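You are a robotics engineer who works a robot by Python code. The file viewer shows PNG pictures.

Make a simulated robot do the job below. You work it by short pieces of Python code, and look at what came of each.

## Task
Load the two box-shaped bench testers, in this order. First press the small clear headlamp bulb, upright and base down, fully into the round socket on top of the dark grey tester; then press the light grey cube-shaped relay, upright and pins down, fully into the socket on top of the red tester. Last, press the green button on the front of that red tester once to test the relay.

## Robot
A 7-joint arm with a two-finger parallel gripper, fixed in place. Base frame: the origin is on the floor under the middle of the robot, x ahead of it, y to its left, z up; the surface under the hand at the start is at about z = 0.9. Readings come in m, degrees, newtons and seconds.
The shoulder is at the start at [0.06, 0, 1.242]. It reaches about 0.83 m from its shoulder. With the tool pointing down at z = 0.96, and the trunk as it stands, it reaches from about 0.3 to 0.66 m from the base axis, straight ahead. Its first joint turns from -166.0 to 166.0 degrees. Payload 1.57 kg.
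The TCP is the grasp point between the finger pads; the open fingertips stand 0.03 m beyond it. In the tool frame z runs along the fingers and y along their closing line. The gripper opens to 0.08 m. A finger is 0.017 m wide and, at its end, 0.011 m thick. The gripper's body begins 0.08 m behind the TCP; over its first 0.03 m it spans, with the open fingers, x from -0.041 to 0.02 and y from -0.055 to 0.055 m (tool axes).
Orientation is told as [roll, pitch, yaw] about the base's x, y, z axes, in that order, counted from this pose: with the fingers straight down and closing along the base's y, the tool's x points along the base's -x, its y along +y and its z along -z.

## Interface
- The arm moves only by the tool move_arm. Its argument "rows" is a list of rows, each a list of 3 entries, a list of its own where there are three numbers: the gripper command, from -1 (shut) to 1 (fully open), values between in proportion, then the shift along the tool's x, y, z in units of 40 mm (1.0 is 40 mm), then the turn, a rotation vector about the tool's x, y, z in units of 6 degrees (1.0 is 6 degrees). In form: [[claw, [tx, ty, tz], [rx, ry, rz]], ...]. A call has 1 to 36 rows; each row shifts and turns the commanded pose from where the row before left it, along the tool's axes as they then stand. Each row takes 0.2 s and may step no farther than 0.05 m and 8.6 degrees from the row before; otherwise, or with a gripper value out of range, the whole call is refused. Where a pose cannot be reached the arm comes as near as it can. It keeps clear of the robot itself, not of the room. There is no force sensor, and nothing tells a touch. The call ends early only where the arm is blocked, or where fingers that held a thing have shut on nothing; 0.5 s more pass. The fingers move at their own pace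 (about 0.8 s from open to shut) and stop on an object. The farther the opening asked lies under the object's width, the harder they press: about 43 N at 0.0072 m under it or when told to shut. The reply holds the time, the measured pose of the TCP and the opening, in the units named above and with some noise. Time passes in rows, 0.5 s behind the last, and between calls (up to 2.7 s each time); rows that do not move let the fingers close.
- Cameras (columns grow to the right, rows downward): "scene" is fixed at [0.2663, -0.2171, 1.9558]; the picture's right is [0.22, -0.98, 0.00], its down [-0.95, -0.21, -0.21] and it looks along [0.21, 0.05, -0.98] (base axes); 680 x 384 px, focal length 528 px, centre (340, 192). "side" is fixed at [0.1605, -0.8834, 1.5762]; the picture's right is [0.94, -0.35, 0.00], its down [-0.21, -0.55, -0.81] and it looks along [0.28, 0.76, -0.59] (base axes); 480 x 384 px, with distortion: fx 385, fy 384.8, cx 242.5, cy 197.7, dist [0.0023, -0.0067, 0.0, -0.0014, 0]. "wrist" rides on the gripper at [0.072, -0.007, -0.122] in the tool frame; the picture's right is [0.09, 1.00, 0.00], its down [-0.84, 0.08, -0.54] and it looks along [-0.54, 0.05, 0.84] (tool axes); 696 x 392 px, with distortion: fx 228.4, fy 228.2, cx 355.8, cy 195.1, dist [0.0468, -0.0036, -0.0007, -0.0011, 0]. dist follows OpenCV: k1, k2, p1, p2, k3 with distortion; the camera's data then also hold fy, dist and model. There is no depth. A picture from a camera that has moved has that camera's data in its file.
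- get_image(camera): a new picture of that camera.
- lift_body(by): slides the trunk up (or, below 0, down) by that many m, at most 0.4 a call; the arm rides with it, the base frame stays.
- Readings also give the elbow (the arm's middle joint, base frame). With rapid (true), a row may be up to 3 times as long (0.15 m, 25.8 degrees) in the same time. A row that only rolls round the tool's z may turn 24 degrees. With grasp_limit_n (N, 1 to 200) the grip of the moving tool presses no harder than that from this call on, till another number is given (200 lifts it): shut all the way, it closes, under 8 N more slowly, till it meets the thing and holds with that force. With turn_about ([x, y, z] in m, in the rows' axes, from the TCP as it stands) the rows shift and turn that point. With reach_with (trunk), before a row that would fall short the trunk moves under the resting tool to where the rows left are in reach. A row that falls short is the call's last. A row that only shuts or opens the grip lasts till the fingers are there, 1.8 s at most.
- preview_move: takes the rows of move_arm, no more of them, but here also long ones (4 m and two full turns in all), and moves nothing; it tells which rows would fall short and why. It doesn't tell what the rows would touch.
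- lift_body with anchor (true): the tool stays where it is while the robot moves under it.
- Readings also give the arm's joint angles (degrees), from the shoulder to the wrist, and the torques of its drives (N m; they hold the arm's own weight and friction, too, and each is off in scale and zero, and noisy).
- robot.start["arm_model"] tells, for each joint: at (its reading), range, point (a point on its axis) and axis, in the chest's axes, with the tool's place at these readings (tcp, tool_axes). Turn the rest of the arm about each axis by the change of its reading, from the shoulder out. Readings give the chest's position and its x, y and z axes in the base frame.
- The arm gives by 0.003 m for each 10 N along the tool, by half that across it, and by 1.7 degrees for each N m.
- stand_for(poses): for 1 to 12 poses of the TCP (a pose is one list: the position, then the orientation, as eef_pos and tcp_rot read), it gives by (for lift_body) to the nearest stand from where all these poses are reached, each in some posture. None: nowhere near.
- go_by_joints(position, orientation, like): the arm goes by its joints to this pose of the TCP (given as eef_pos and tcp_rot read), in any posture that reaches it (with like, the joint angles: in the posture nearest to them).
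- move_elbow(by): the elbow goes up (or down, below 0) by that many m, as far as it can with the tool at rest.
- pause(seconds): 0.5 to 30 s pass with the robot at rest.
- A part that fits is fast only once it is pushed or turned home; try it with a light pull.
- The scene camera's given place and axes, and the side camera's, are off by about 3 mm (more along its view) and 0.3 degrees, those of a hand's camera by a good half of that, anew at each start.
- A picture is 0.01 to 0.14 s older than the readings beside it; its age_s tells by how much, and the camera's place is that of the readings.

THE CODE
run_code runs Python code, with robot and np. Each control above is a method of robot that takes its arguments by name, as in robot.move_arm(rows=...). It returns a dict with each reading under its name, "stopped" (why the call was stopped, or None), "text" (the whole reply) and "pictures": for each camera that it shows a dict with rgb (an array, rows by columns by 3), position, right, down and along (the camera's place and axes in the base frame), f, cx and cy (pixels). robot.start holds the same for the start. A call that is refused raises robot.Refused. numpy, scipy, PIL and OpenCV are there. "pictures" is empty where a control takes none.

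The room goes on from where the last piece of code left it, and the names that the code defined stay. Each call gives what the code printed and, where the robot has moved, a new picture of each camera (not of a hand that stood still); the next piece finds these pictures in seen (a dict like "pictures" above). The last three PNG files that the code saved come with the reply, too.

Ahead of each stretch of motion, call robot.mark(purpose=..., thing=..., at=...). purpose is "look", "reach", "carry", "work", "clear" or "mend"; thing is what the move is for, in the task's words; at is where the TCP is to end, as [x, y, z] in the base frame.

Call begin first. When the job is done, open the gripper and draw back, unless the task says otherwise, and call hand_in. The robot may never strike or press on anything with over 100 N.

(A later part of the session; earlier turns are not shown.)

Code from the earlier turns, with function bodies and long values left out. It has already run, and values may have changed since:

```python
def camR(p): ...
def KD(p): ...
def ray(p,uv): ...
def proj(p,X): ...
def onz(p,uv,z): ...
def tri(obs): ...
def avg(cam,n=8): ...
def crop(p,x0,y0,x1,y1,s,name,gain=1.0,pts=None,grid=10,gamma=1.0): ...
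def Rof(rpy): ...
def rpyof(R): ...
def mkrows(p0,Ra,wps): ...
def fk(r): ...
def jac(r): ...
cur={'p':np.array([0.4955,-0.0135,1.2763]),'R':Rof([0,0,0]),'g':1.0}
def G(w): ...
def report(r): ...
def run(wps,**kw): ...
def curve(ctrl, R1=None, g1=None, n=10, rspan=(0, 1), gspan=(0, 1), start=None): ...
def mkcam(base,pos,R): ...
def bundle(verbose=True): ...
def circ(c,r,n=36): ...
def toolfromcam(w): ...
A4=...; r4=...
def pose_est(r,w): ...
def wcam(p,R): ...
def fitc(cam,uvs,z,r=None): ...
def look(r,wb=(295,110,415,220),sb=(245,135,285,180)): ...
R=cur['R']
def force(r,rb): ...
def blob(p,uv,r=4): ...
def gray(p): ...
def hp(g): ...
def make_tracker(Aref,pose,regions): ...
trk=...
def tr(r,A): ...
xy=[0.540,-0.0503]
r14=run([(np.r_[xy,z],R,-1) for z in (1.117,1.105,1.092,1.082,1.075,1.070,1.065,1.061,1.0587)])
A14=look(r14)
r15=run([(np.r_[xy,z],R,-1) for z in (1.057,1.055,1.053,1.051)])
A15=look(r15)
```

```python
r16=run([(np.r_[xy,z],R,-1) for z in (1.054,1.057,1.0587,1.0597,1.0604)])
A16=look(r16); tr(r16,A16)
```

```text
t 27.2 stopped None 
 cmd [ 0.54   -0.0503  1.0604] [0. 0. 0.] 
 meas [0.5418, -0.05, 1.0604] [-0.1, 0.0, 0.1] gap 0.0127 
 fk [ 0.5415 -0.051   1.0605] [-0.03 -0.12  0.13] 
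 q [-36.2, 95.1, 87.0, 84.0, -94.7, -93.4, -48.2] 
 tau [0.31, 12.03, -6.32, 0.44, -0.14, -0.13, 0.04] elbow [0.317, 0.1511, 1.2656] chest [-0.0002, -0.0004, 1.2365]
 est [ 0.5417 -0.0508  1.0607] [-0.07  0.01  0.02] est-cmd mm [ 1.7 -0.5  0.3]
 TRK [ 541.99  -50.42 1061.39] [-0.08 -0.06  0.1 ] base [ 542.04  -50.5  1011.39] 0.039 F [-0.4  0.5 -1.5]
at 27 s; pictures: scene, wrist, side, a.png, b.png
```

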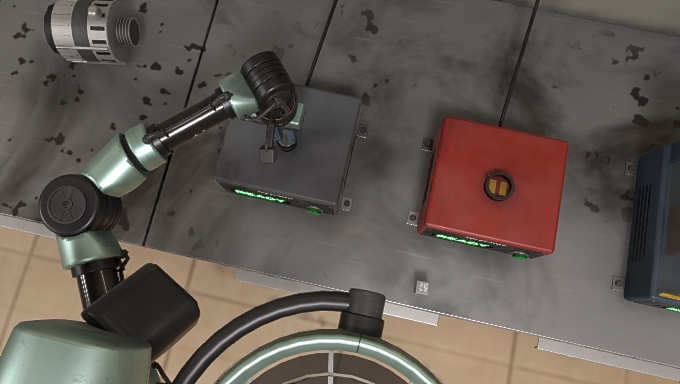

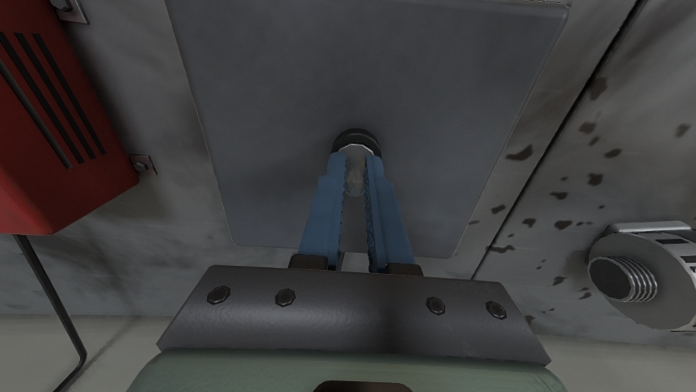

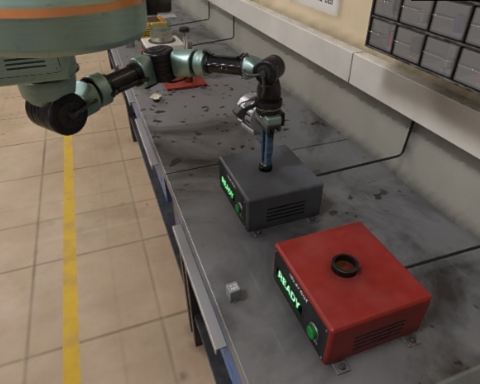

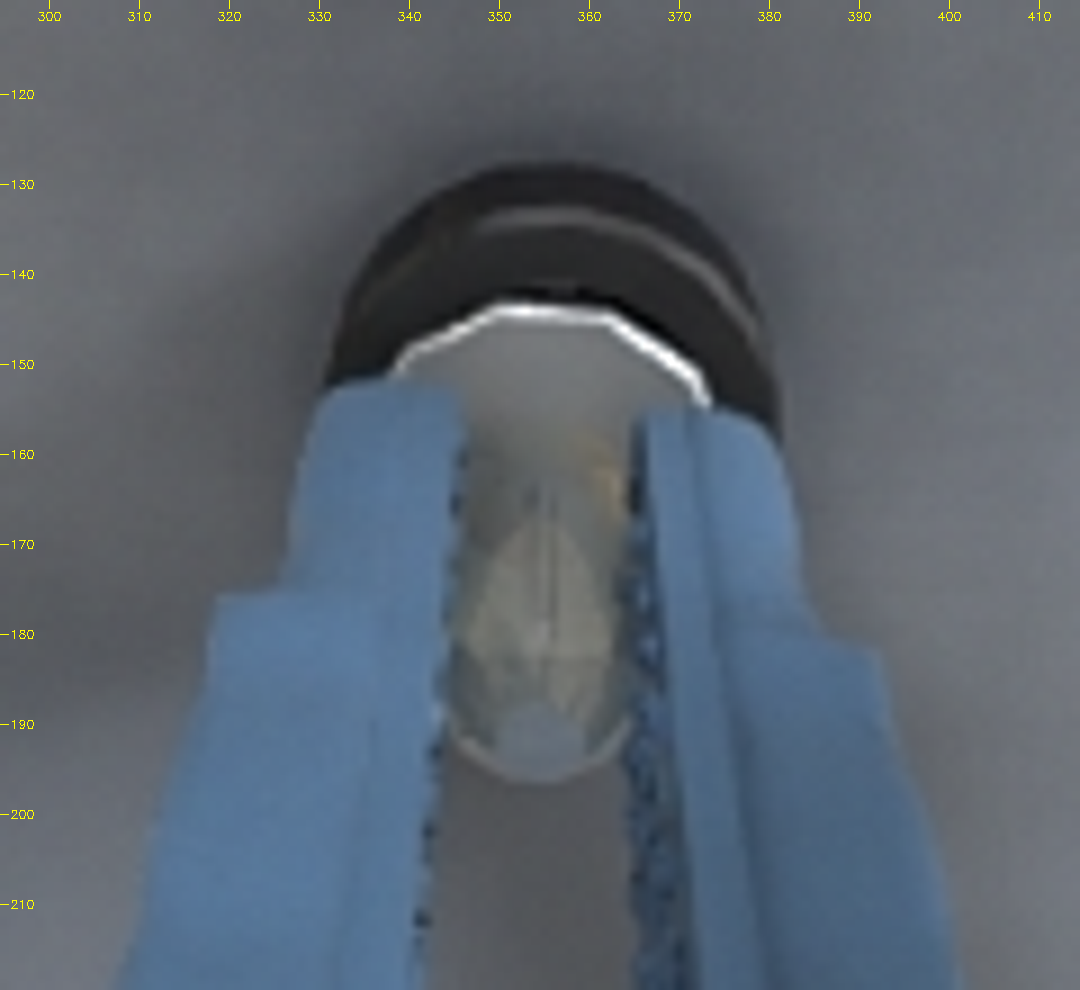

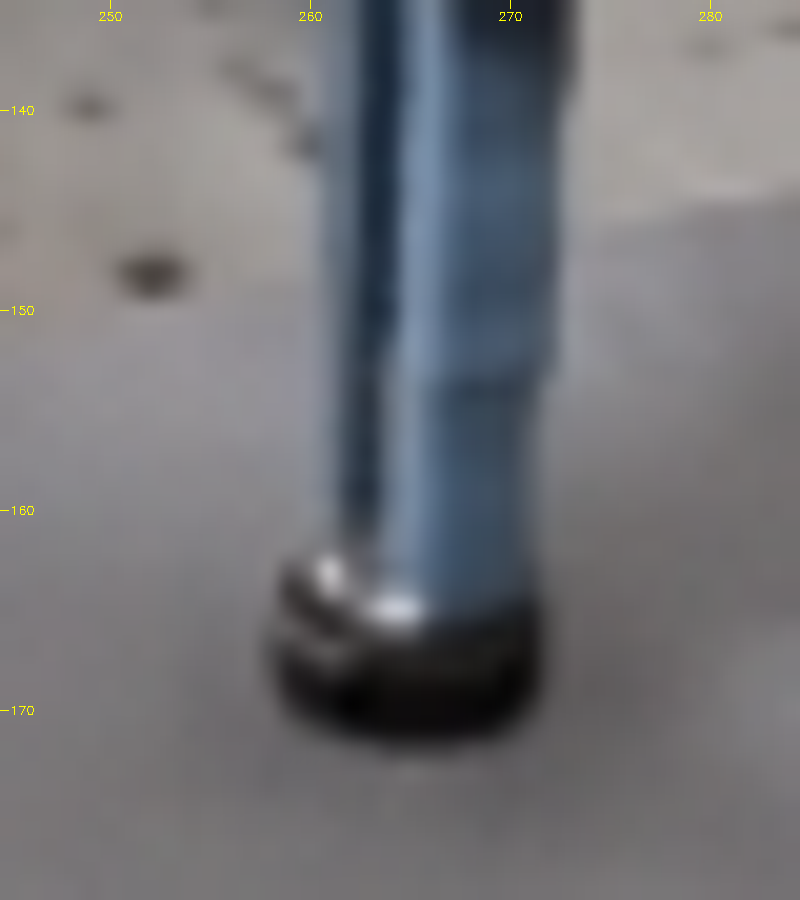

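```python
xy=[0.5392,-0.0502]
r17=run([(np.r_[xy,z],R,-1) for z in (1.060,1.0585,1.055,1.051,1.047,1.044,1.041,1.039)],grasp_limit_n=24)
print(r17['text'][:300])
A17=look(r17); tr(r17,A17)
```

```text
t 29.5 stopped stopped in row 8: the arm was blocked; the commanded pose is now the measured one 
 cmd [ 0.5392 -0.0502  1.039 ] [0. 0. 0.] 
 meas [0.542, -0.0524, 1.0595] [-0.2, -0.6, 0.1] gap 0.0126 
 fk [ 0.5423 -0.0504  1.0606] [-0.23 -0.54  0.24] 
 q [-36.4, 94.4, 86.4, 84.4, -93.8, -93.5, -48.5] 
 tau [0.45, 9.17, -4.13, 0.32, -0.11, 0.21, -0.04] elbow [0.3172, 0.153, 1.26] chest [-0.0, 0.0005, 1.2373]
t: 29.5
eef_pos: [0.542, -0.0524, 1.0595]
tcp_rot: [-0.2, -0.6, 0.1]
finger_gap: 0.0126
joint angles: [-36.4, 94.4, 86.4, 84.4, -93.8, -93.5, -48.5]
joint torques: [0.45, 9.17, -4.13, 0.32, -0.11, 0.21, -0.04]
elbow: [0.3172, 0.153, 1.26]
joints allow a turn about the tool's z of: [220.0, -120.0]
tr
 est [ 0.542  -0.0511  1.0602] [-0.14 -0.56  0.11] est-cmd mm [ 2.8 -0.9 21.2]
 TRK [ 542.44  -50.74 1060.37] [-0.25 -0.43  0.17] base [ 542.82  -50.96 1010.37] 0.05 F [-2.   1.1  6.6]
at 30 s; pictures: scene, wrist, side, a.png, b.png
```

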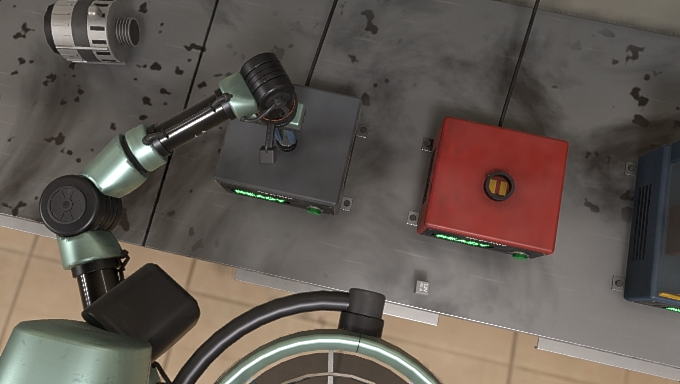

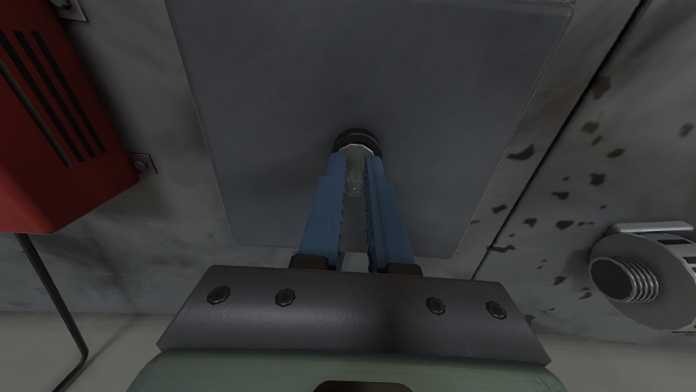

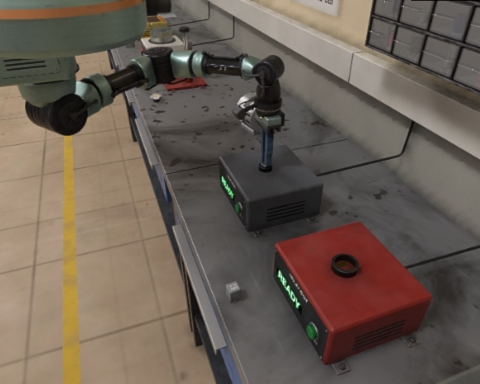

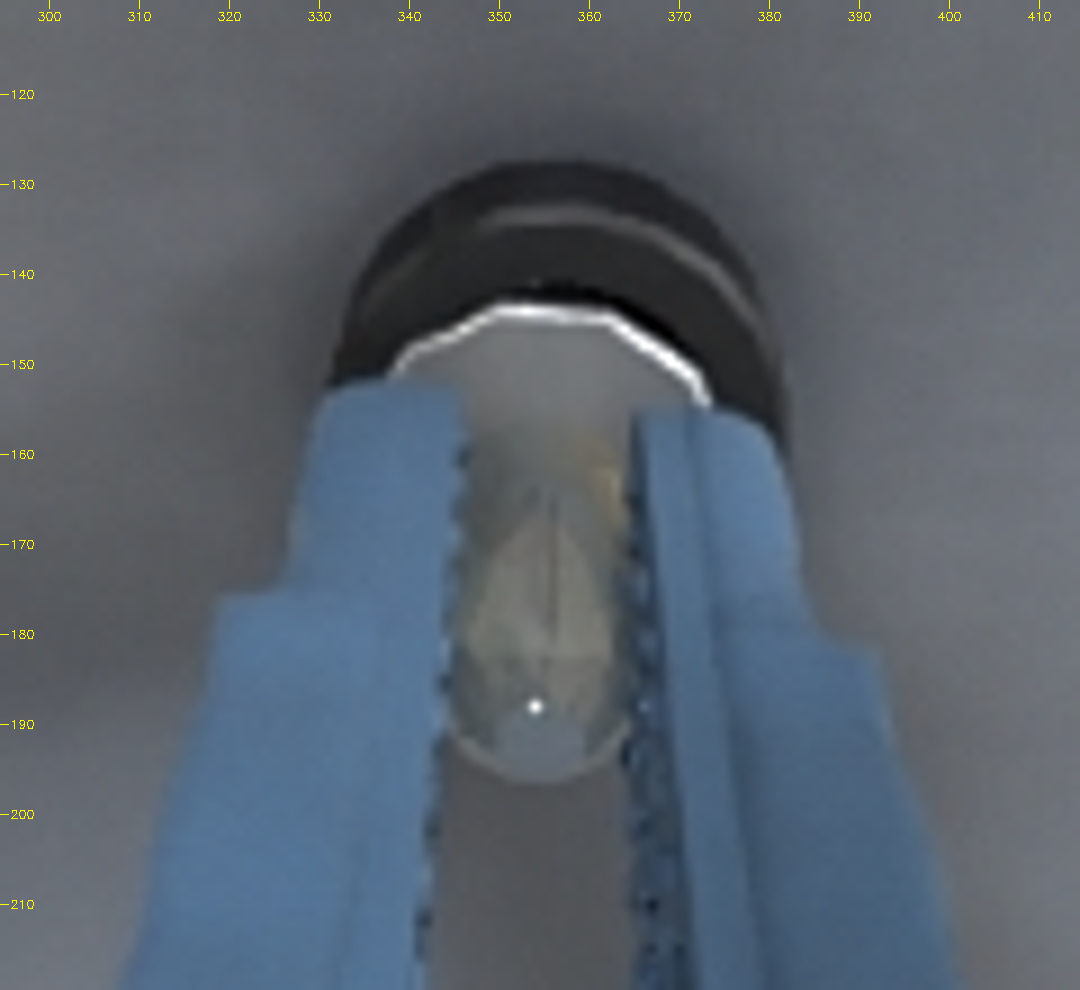

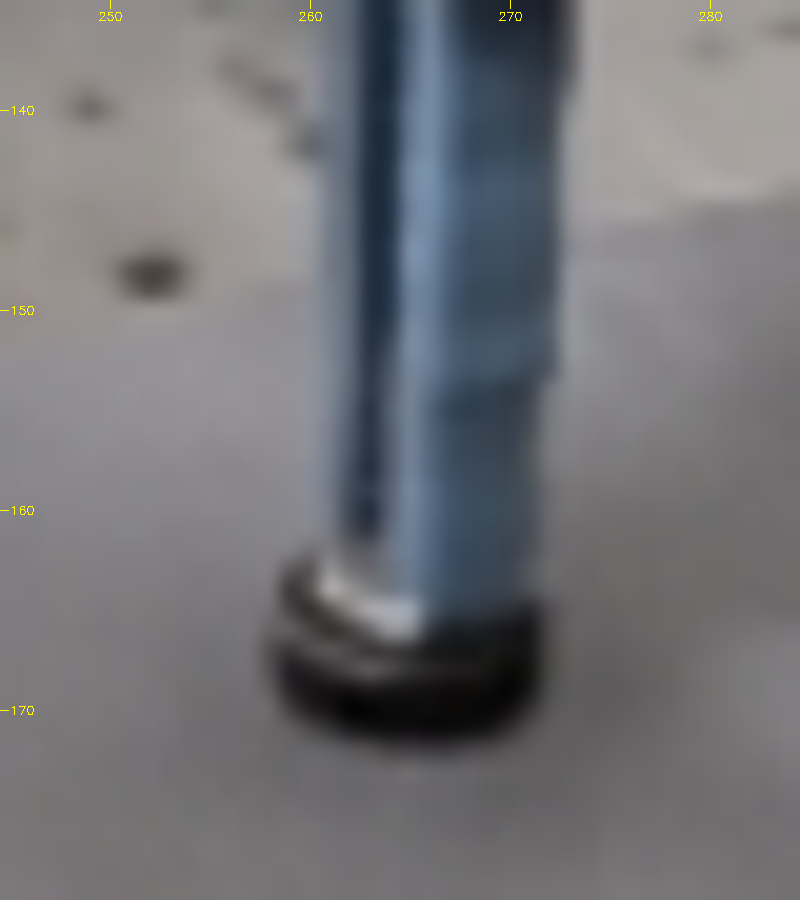

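```python
cur.update(p=np.array([0.5415,-0.0508,1.0585]),R=Rof([-0.15,-0.6,0.0]))
for i in range(3):
    r18=run([(cur['p']+[0,0,0.0006],cur['R'],-1),(cur['p']+[0,0,0.0012],cur['R'],-1)])
    A18=look(r18); tr(r18,A18)
    p,_,_=trk(A18['wrist'],pose_est(r18,A18['wrist']))
    if p[2]>1.061 or force(r18,r4)[2]<-2.5: break
```

```text
t 30.0 stopped None 
 cmd [ 0.5415 -0.0508  1.0597] [-0.15 -0.6  -0.  ] 
 meas [0.5418, -0.0528, 1.0596] [0.0, -0.7, 0.2] gap 0.0126 
 fk [ 0.5422 -0.0523  1.0605] [-0.15 -0.75  0.16] 
 q [-36.4, 94.4, 86.4, 84.7, -93.6, -93.4, -48.7] 
 tau [0.11, 9.56, -4.62, 0.76, -0.13, 0.32, -0.04] elbow [0.317, 0.1536, 1.262] chest [0.0002, -0.0006, 1.2374]
 est [ 0.5416 -0.052   1.0599] [-0.02 -0.63  0.17] est-cmd mm [ 0.1 -1.2  0.2]
 TRK [ 542.01  -51.07 1060.48] [-0.2  -0.67  0.19] base [ 542.59  -51.24 1010.48] 0.051 F [-1.1  0.9  5. ]
t 30.8 stopped None 
 cmd [ 0.5415 -0.0508  1.0609] [-0.15 -0.6  -0.  ] 
 meas [0.5421, -0.0522, 1.0596] [-0.1, -0.6, 0.2] gap 0.0126 
 fk [ 0.5421 -0.0515  1.0597] [-0.19 -0.51  0.15] 
 q [-36.5, 94.3, 86.4, 84.6, -93.7, -93.5, -48.5] 
 tau [0.66, 11.48, -6.01, 0.04, 0.02, 0.12, 0.01] elbow [0.3167, 0.1533, 1.2606] chest [0.0005, -0.0008, 1.2374]
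 est [ 0.5423 -0.0516  1.0594] [-0.17 -0.54  0.11] est-cmd mm [ 0.8 -0.8 -1.5]
 TRK [ 542.34  -50.46 1060.52] [-0.27 -0.6   0.14] base [ 542.87  -50.7  1010.53] 0.051 F [-2.3  1.2  0.6]
t 31.3 stopped None 
 cmd [ 0.5415 -0.0508  1.0621] [-0.15 -0.6  -0.  ] 
 meas [0.5422, -0.0514, 1.0614] [-0.1, -0.6, 0.2] gap 0.0126 
 fk [ 0.5422 -0.0521  1.061 ] [-0.15 -0.58  0.24] 
 q [-36.4, 94.4, 86.3, 84.6, -93.7, -93.6, -48.7] 
 tau [0.32, 11.96, -6.32, 0.57, 0.02, 0.27, -0.04] elbow [0.3214, 0.1511, 1.261] chest [0.0005, -0.0007, 1.2375]
 est [ 0.5417 -0.0515  1.0613] [-0.13 -0.56  0.17] est-cmd mm [ 0.2 -0.7 -0.8]
 TRK [ 542.15  -51.08 1061.45] [-0.21 -0.57  0.17] base [ 542.64  -51.26 1011.45] 0.05 F [-1.4  0.9 -0.9]
at 31 s; pictures: scene, wrist, side, a.png, b.png
```

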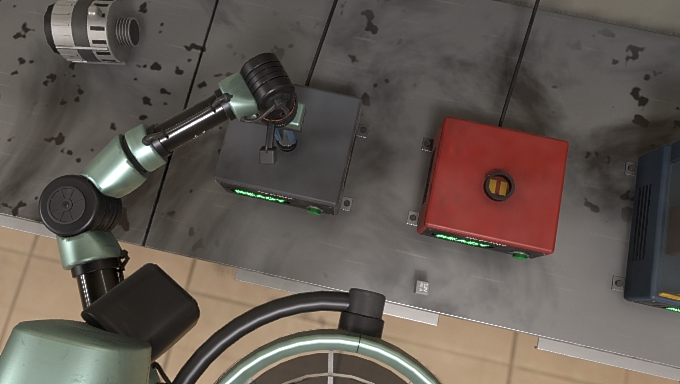

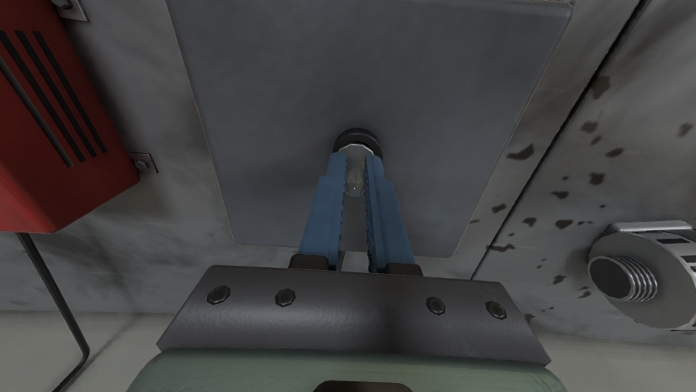

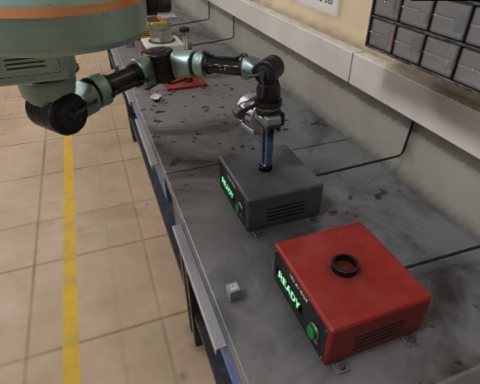

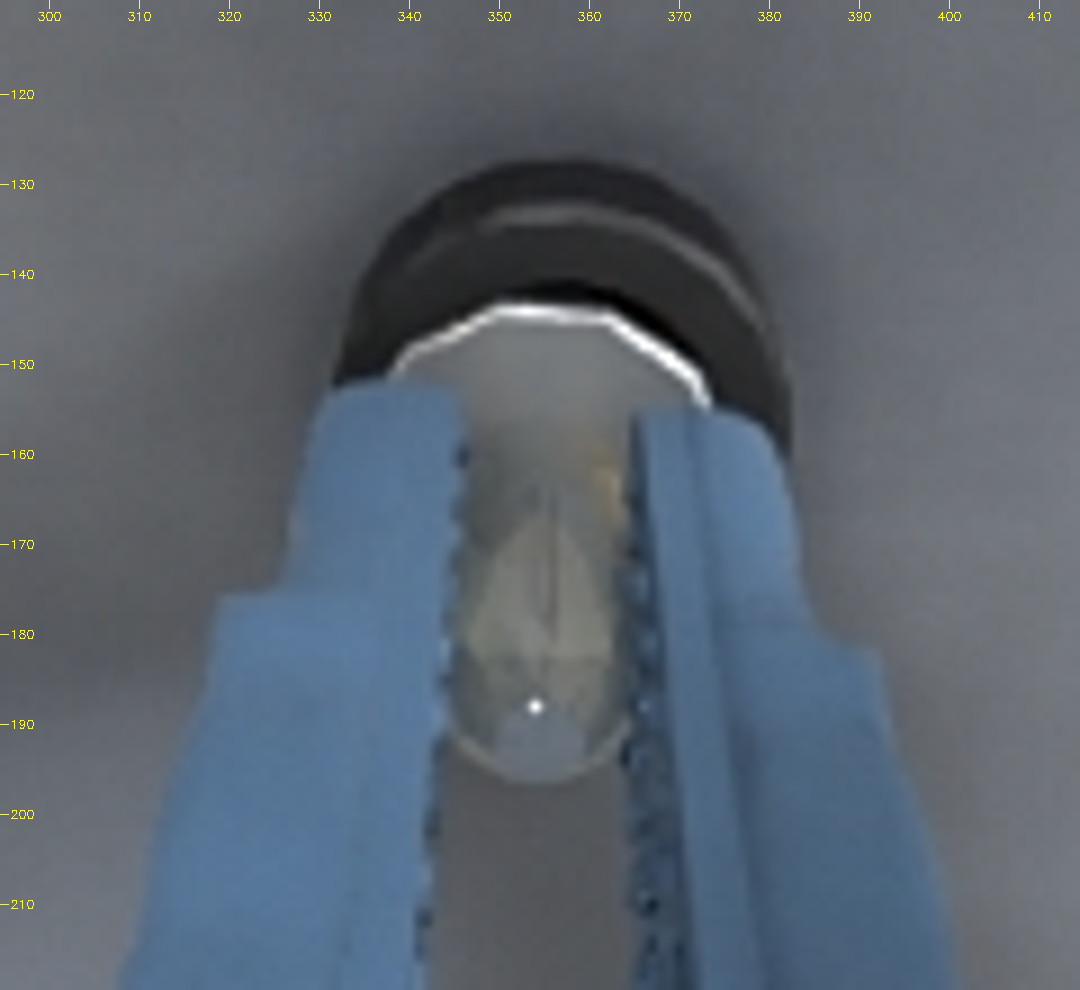

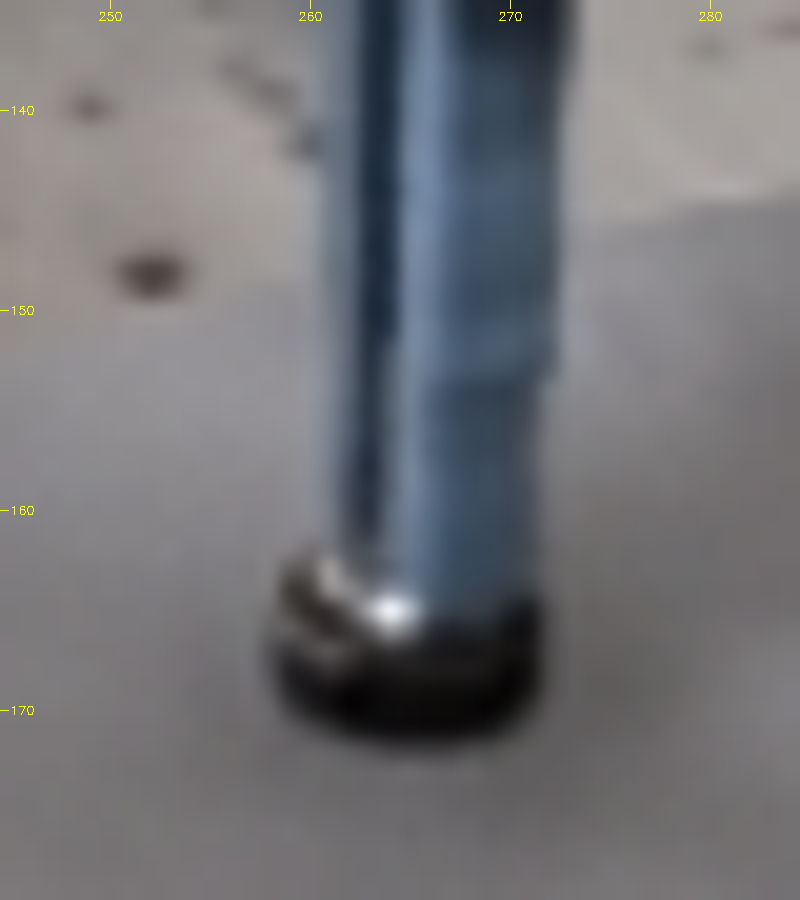

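```python
robot.mark(purpose='work',thing='headlamp bulb',at=[0.5405,-0.0505,1.057])
R=Rof([0,0,0]); xy=[0.5409,-0.0505]
r19=run([(np.r_[xy,1.0616],R,-1),(np.r_[xy,1.0603],R,-1)])
A19=look(r19); tr(r19,A19)
r20=run([(np.r_[xy,1.0603],R,G(0.017))])
A20=look(r20); tr(r20,A20)
crop(A19['wrist'],295,110,415,220,9,'c.png',2.0)
```

```text
t 32.0 stopped None 
 cmd [ 0.5409 -0.0505  1.0603] [0. 0. 0.] 
 meas [0.5413, -0.0519, 1.0598] [-0.2, -0.1, 0.1] gap 0.0125 
 fk [ 0.5424 -0.0528  1.06  ] [-0.3  -0.14  0.13] 
 q [-36.1, 94.2, 86.3, 84.0, -93.9, -93.8, -48.3] 
 tau [0.38, 10.48, -5.21, 0.6, -0.01, 0.08, -0.08] elbow [0.3169, 0.1499, 1.2605] chest [0.0004, -0.0007, 1.2375]
 est [ 0.5415 -0.0524  1.0595] [-0.2  -0.08  0.02] est-cmd mm [ 0.6 -1.9 -0.8]
 TRK [ 542.25  -51.48 1060.44] [-0.29 -0.16  0.1 ] base [ 542.39  -51.73 1010.44] 0.041 F [-1.   0.9  2.7]
t 32.6 stopped None 
 cmd [ 0.5409 -0.0505  1.0603] [0. 0. 0.] 
 meas [0.5412, -0.052, 1.0599] [-0.2, -0.2, 0.1] gap 0.0165 
 fk [ 0.5423 -0.053   1.0606] [-0.23 -0.22  0.13] 
 q [-36.1, 94.3, 86.3, 84.1, -93.9, -93.8, -48.4] 
 tau [-0.02, 10.42, -5.16, 0.42, -0.07, -0.07, -0.02] elbow [0.319, 0.151, 1.2621] chest [0.0004, -0.0008, 1.2375]
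 est [ 0.5413 -0.0525  1.0598] [-0.18 -0.14  0.01] est-cmd mm [ 0.4 -2.  -0.5]
 TRK [ 542.04  -51.64 1060.52] [-0.25 -0.21  0.09] base [ 542.23  -51.86 1010.52] 0.04 F [-0.8  0.2  2.7]
at 33 s; pictures: scene, wrist, side, a.png, b.png, c.png
```

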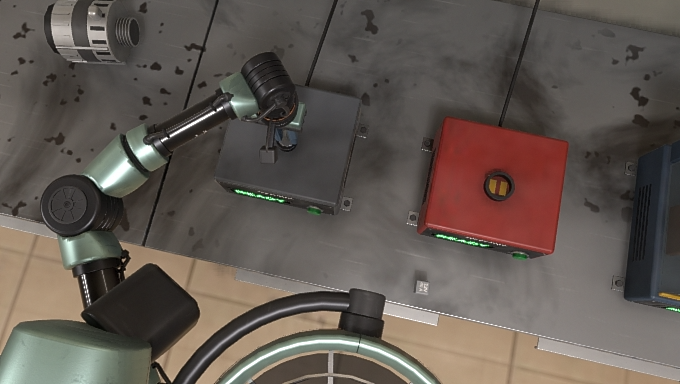

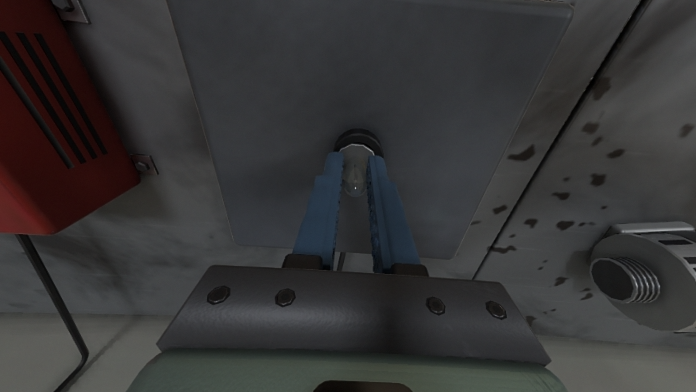

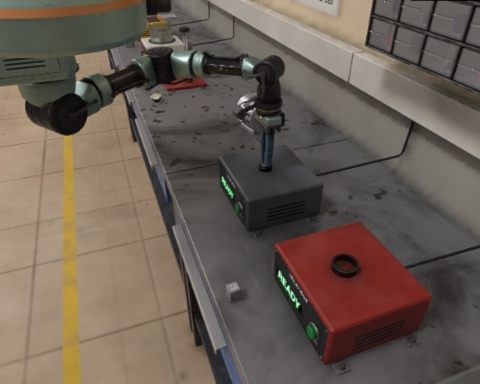

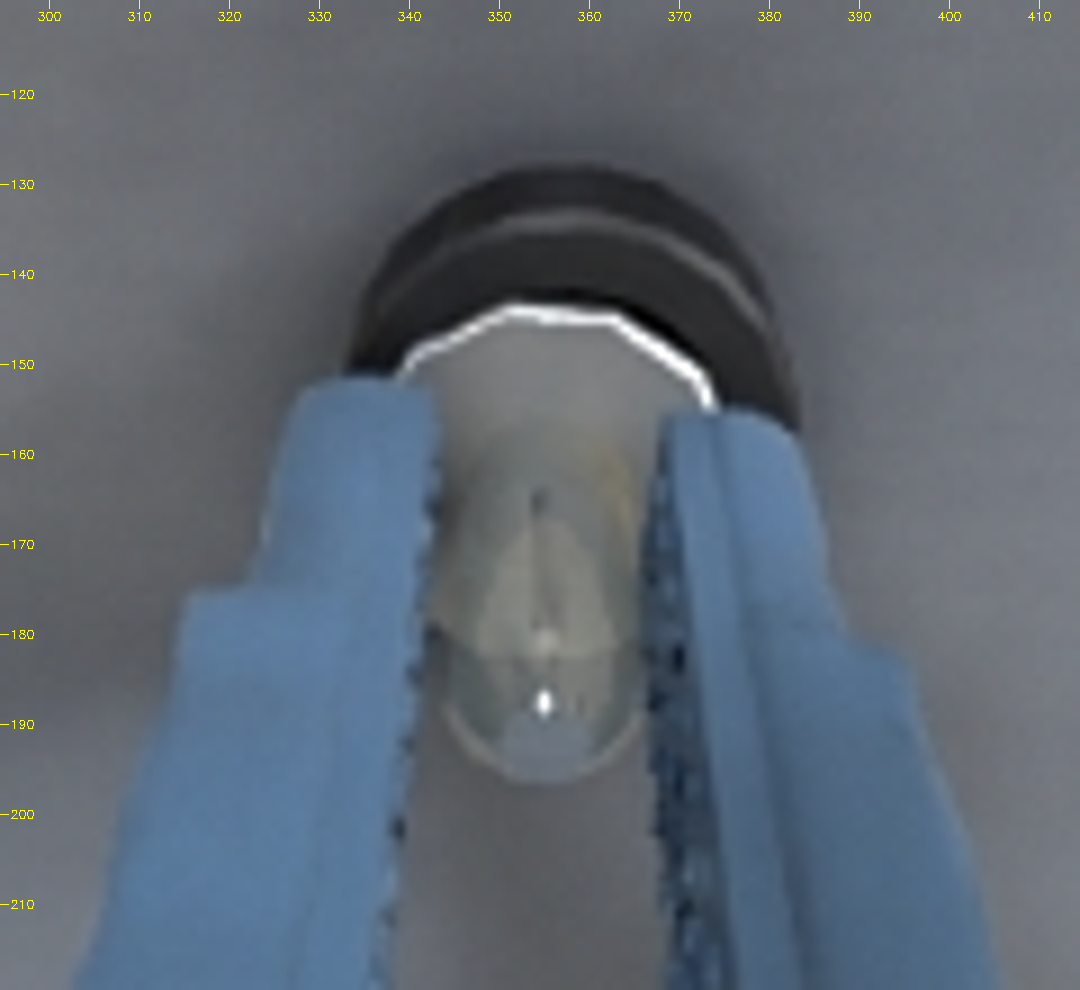

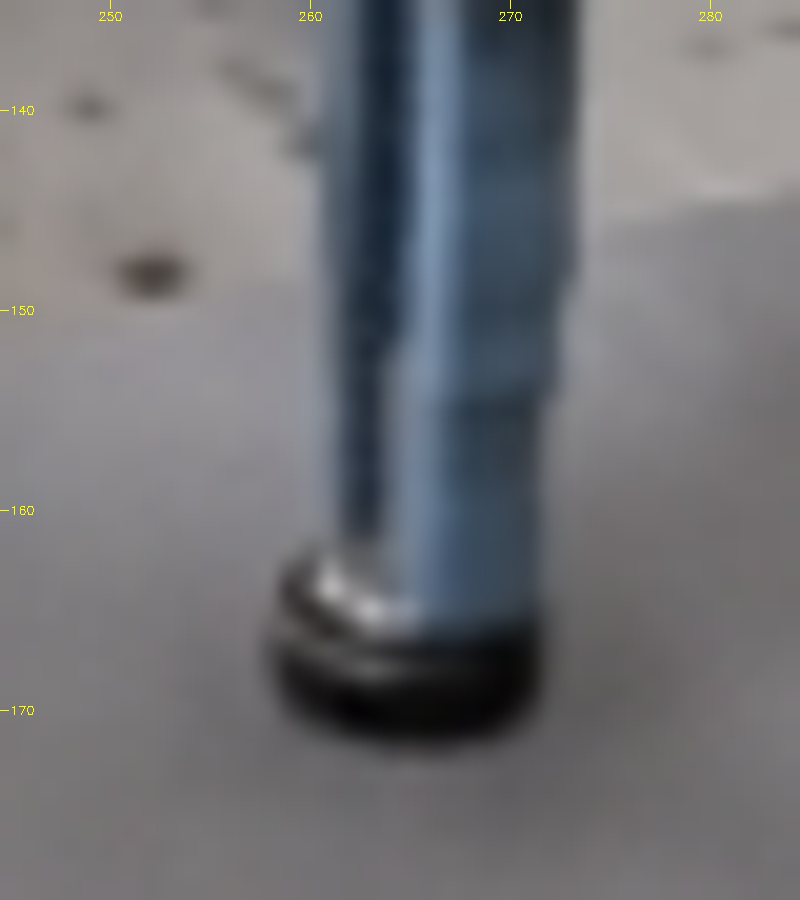

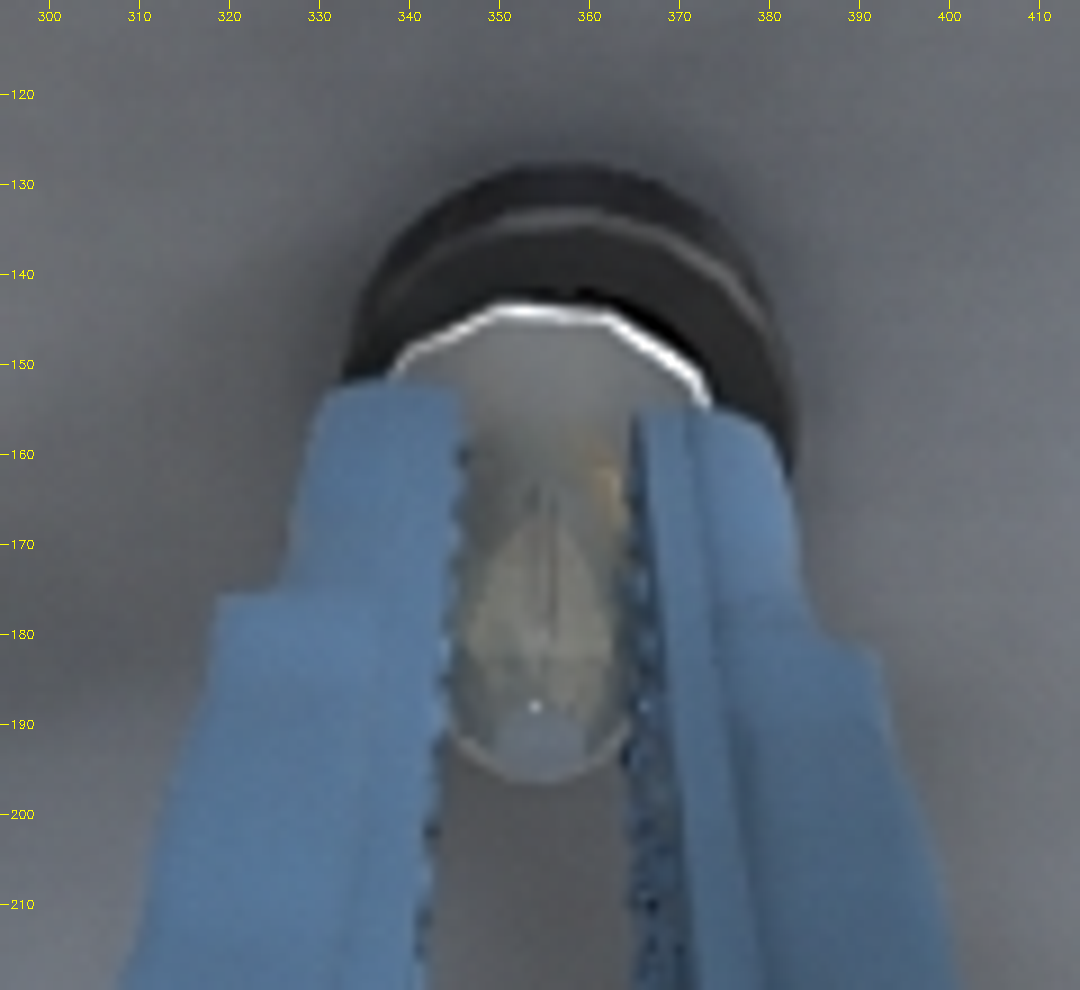

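```python
g=G(0.017)
r21=run([([0.5409,-0.0502,1.058],R,g),([0.5409,-0.0502,1.056],R,g),([0.5398,-0.0496,1.0555],R,g),([0.5385,-0.0490,1.0555],R,g)])
A21=look(r21); tr(r21,A21)
crop(A21['wrist'],295,110,415,220,9,'c.png',2.0)
xy=[0.5385,-0.0490]
r22=run([(np.r_[xy,z],R,g) for z in (1.053,1.050,1.047,1.044)])
A22=look(r22); tr(r22,A22)
```

```text
t 33.8 stopped None 
 cmd [ 0.5385 -0.049   1.0555] [0. 0. 0.] 
 meas [0.5408, -0.05, 1.0606] [-0.4, -0.5, 0.3] gap 0.0165 
 fk [ 0.5407 -0.0513  1.06  ] [-0.3  -0.52  0.15] 
 q [-36.7, 94.1, 86.2, 84.9, -93.6, -93.6, -48.6] 
 tau [0.13, 7.65, -2.78, 1.0, -0.25, -0.51, -0.08] elbow [0.3168, 0.1556, 1.2598] chest [-0.0001, -0.0008, 1.2375]
 est [ 0.5403 -0.0503  1.06  ] [-0.38 -0.45  0.18] est-cmd mm [ 1.8 -1.3  4.5]
 TRK [ 540.58  -50.4  1060.36] [-0.41 -0.52  0.16] base [ 541.03  -50.76 1010.36] 0.035 F [1.3 0.2 9.6]
t 34.8 stopped None 
 cmd [ 0.5385 -0.049   1.044 ] [0. 0. 0.] 
 meas [0.5403, -0.05, 1.0602] [-0.5, -1.1, 0.2] gap 0.0165 
 fk [ 0.539  -0.0498  1.0591] [-0.37 -0.96  0.18] 
 q [-36.8, 93.7, 86.1, 85.1, -93.0, -93.4, -48.7] 
 tau [-0.14, -1.26, 4.93, 1.4, -0.26, -0.16, -0.07] elbow [0.3162, 0.1521, 1.2605] chest [-0.003, 0.0007, 1.2374]
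 est [ 0.5393 -0.0498  1.0594] [-0.39 -1.06  0.12] est-cmd mm [ 0.8 -0.8 15.4]
 TRK [ 540.26  -50.36 1060.05] [-0.43 -0.94  0.15] base [ 541.07  -50.73 1010.06] 0.044 F [ 0.4  0.4 34.2]
at 35 s; pictures: scene, wrist, side, c.png, a.png, b.png
```

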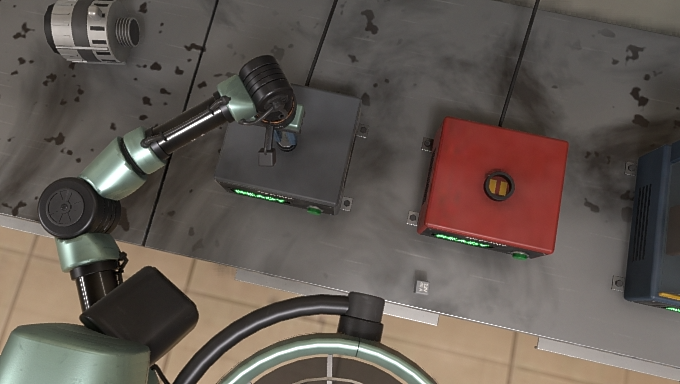

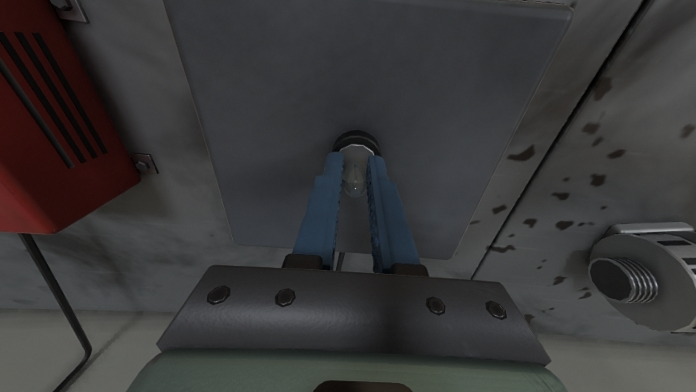

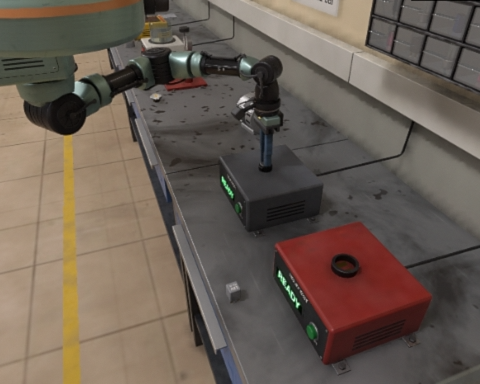

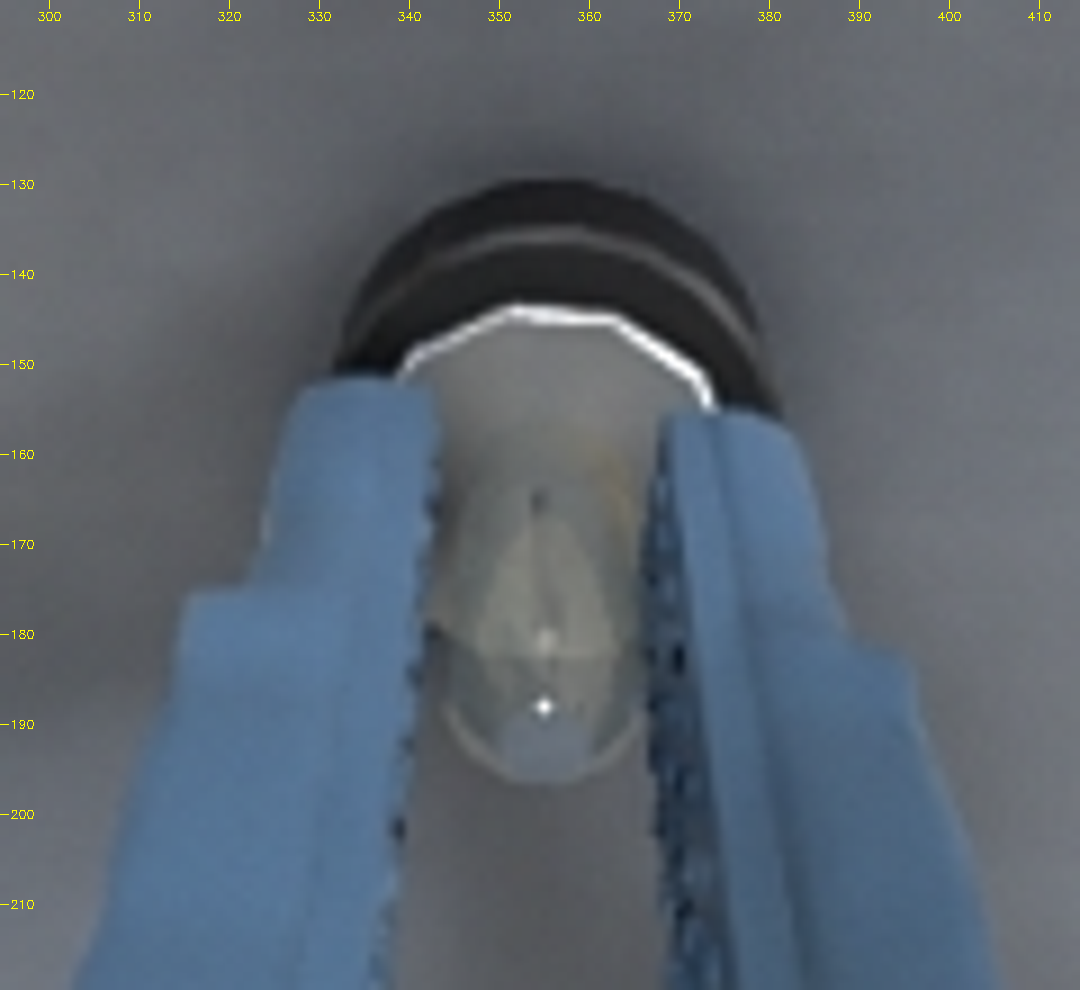

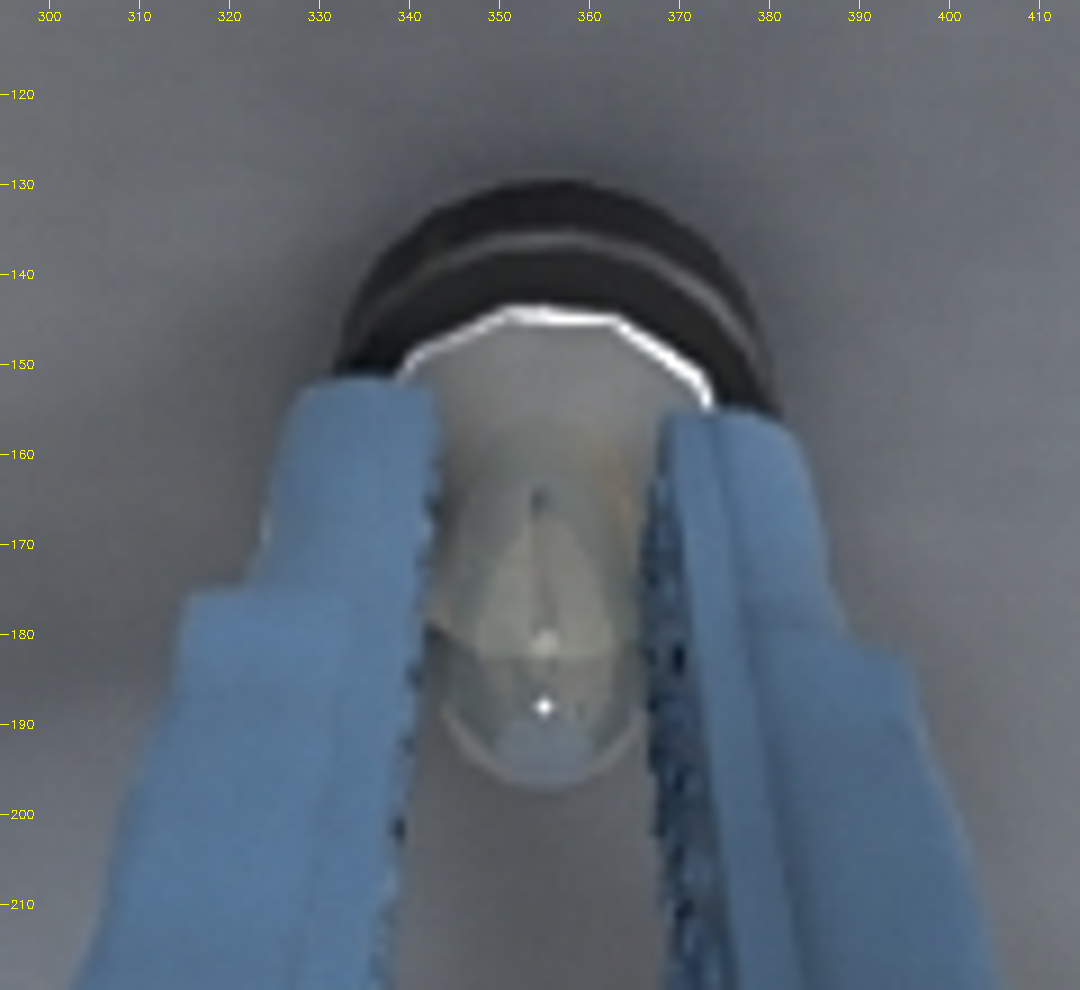

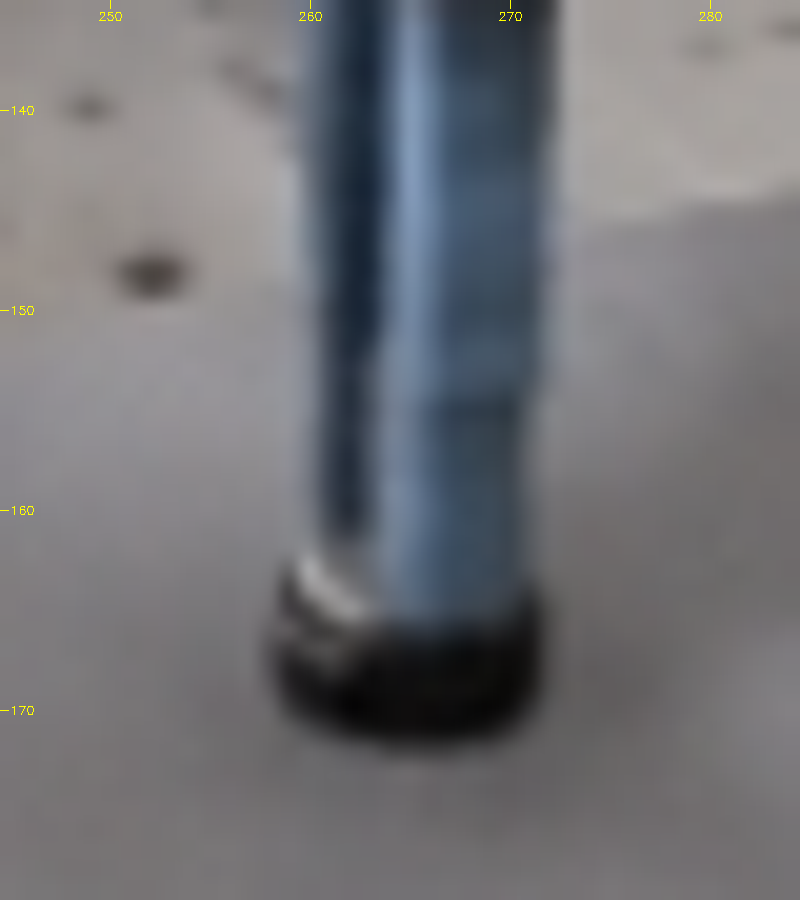

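```python
xy=[0.540,-0.0497]
r23=run([([0.5388,-0.0491,1.048],R,g),([0.5393,-0.0494,1.053],R,g),(np.r_[xy,1.057],R,g),(np.r_[xy,1.0595],R,g),(np.r_[xy,1.0595],R,-1)],grasp_limit_n=3)
A23=look(r23); tr(r23,A23)
crop(A23['wrist'],295,110,415,220,9,'c.png',2.0)
r24=run([(np.r_[xy,z],R,-1) for z in (1.0605,1.0613,1.062)])
A24=look(r24); tr(r24,A24)
```

```text
t 36.1 stopped None 
 cmd [ 0.54   -0.0497  1.0595] [0. 0. 0.] 
 meas [0.5398, -0.0501, 1.0608] [-0.3, -0.3, 0.2] gap 0.0133 
 fk [ 0.5399 -0.0497  1.0597] [-0.38 -0.21  0.23] 
 q [-36.7, 93.7, 85.7, 84.8, -93.4, -94.2, -48.6] 
 tau [-0.24, 10.77, -5.21, 0.9, -0.03, -0.07, 0.0] elbow [0.3162, 0.1521, 1.2605] chest [-0.0, 0.0004, 1.2372]
 est [ 0.5402 -0.0497  1.06  ] [-0.28 -0.27  0.15] est-cmd mm [ 0.2 -0.   0.5]
 TRK [ 540.56  -49.9  1060.58] [-0.34 -0.3   0.17] base [ 540.82  -50.19 1010.58] 0.028 F [ 0.3 -0.2  1.7]
t 37.1 stopped None 
 cmd [ 0.54   -0.0497  1.062 ] [0. 0. 0.] 
 meas [0.5398, -0.0502, 1.0608] [-0.2, 0.0, 0.2] gap 0.0133 
 fk [ 0.5406 -0.0503  1.0598] [-0.16 -0.11  0.13] 
 q [-36.6, 94.5, 86.6, 84.7, -94.2, -93.6, -48.5] 
 tau [0.35, 11.89, -6.1, 0.28, -0.12, -0.17, 0.0] elbow [0.3162, 0.1536, 1.2643] chest [0.0008, -0.0001, 1.2375]
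 est [ 0.54   -0.0498  1.0602] [-0.22 -0.02  0.1 ] est-cmd mm [-0.  -0.1 -1.8]
 TRK [ 540.58  -49.99 1060.57] [-0.24 -0.16  0.14] base [ 540.72  -50.2  1010.57] 0.031 F [-0.7  0.4 -0.8]
at 37 s; pictures: scene, wrist, side, c.png, a.png, b.png
```

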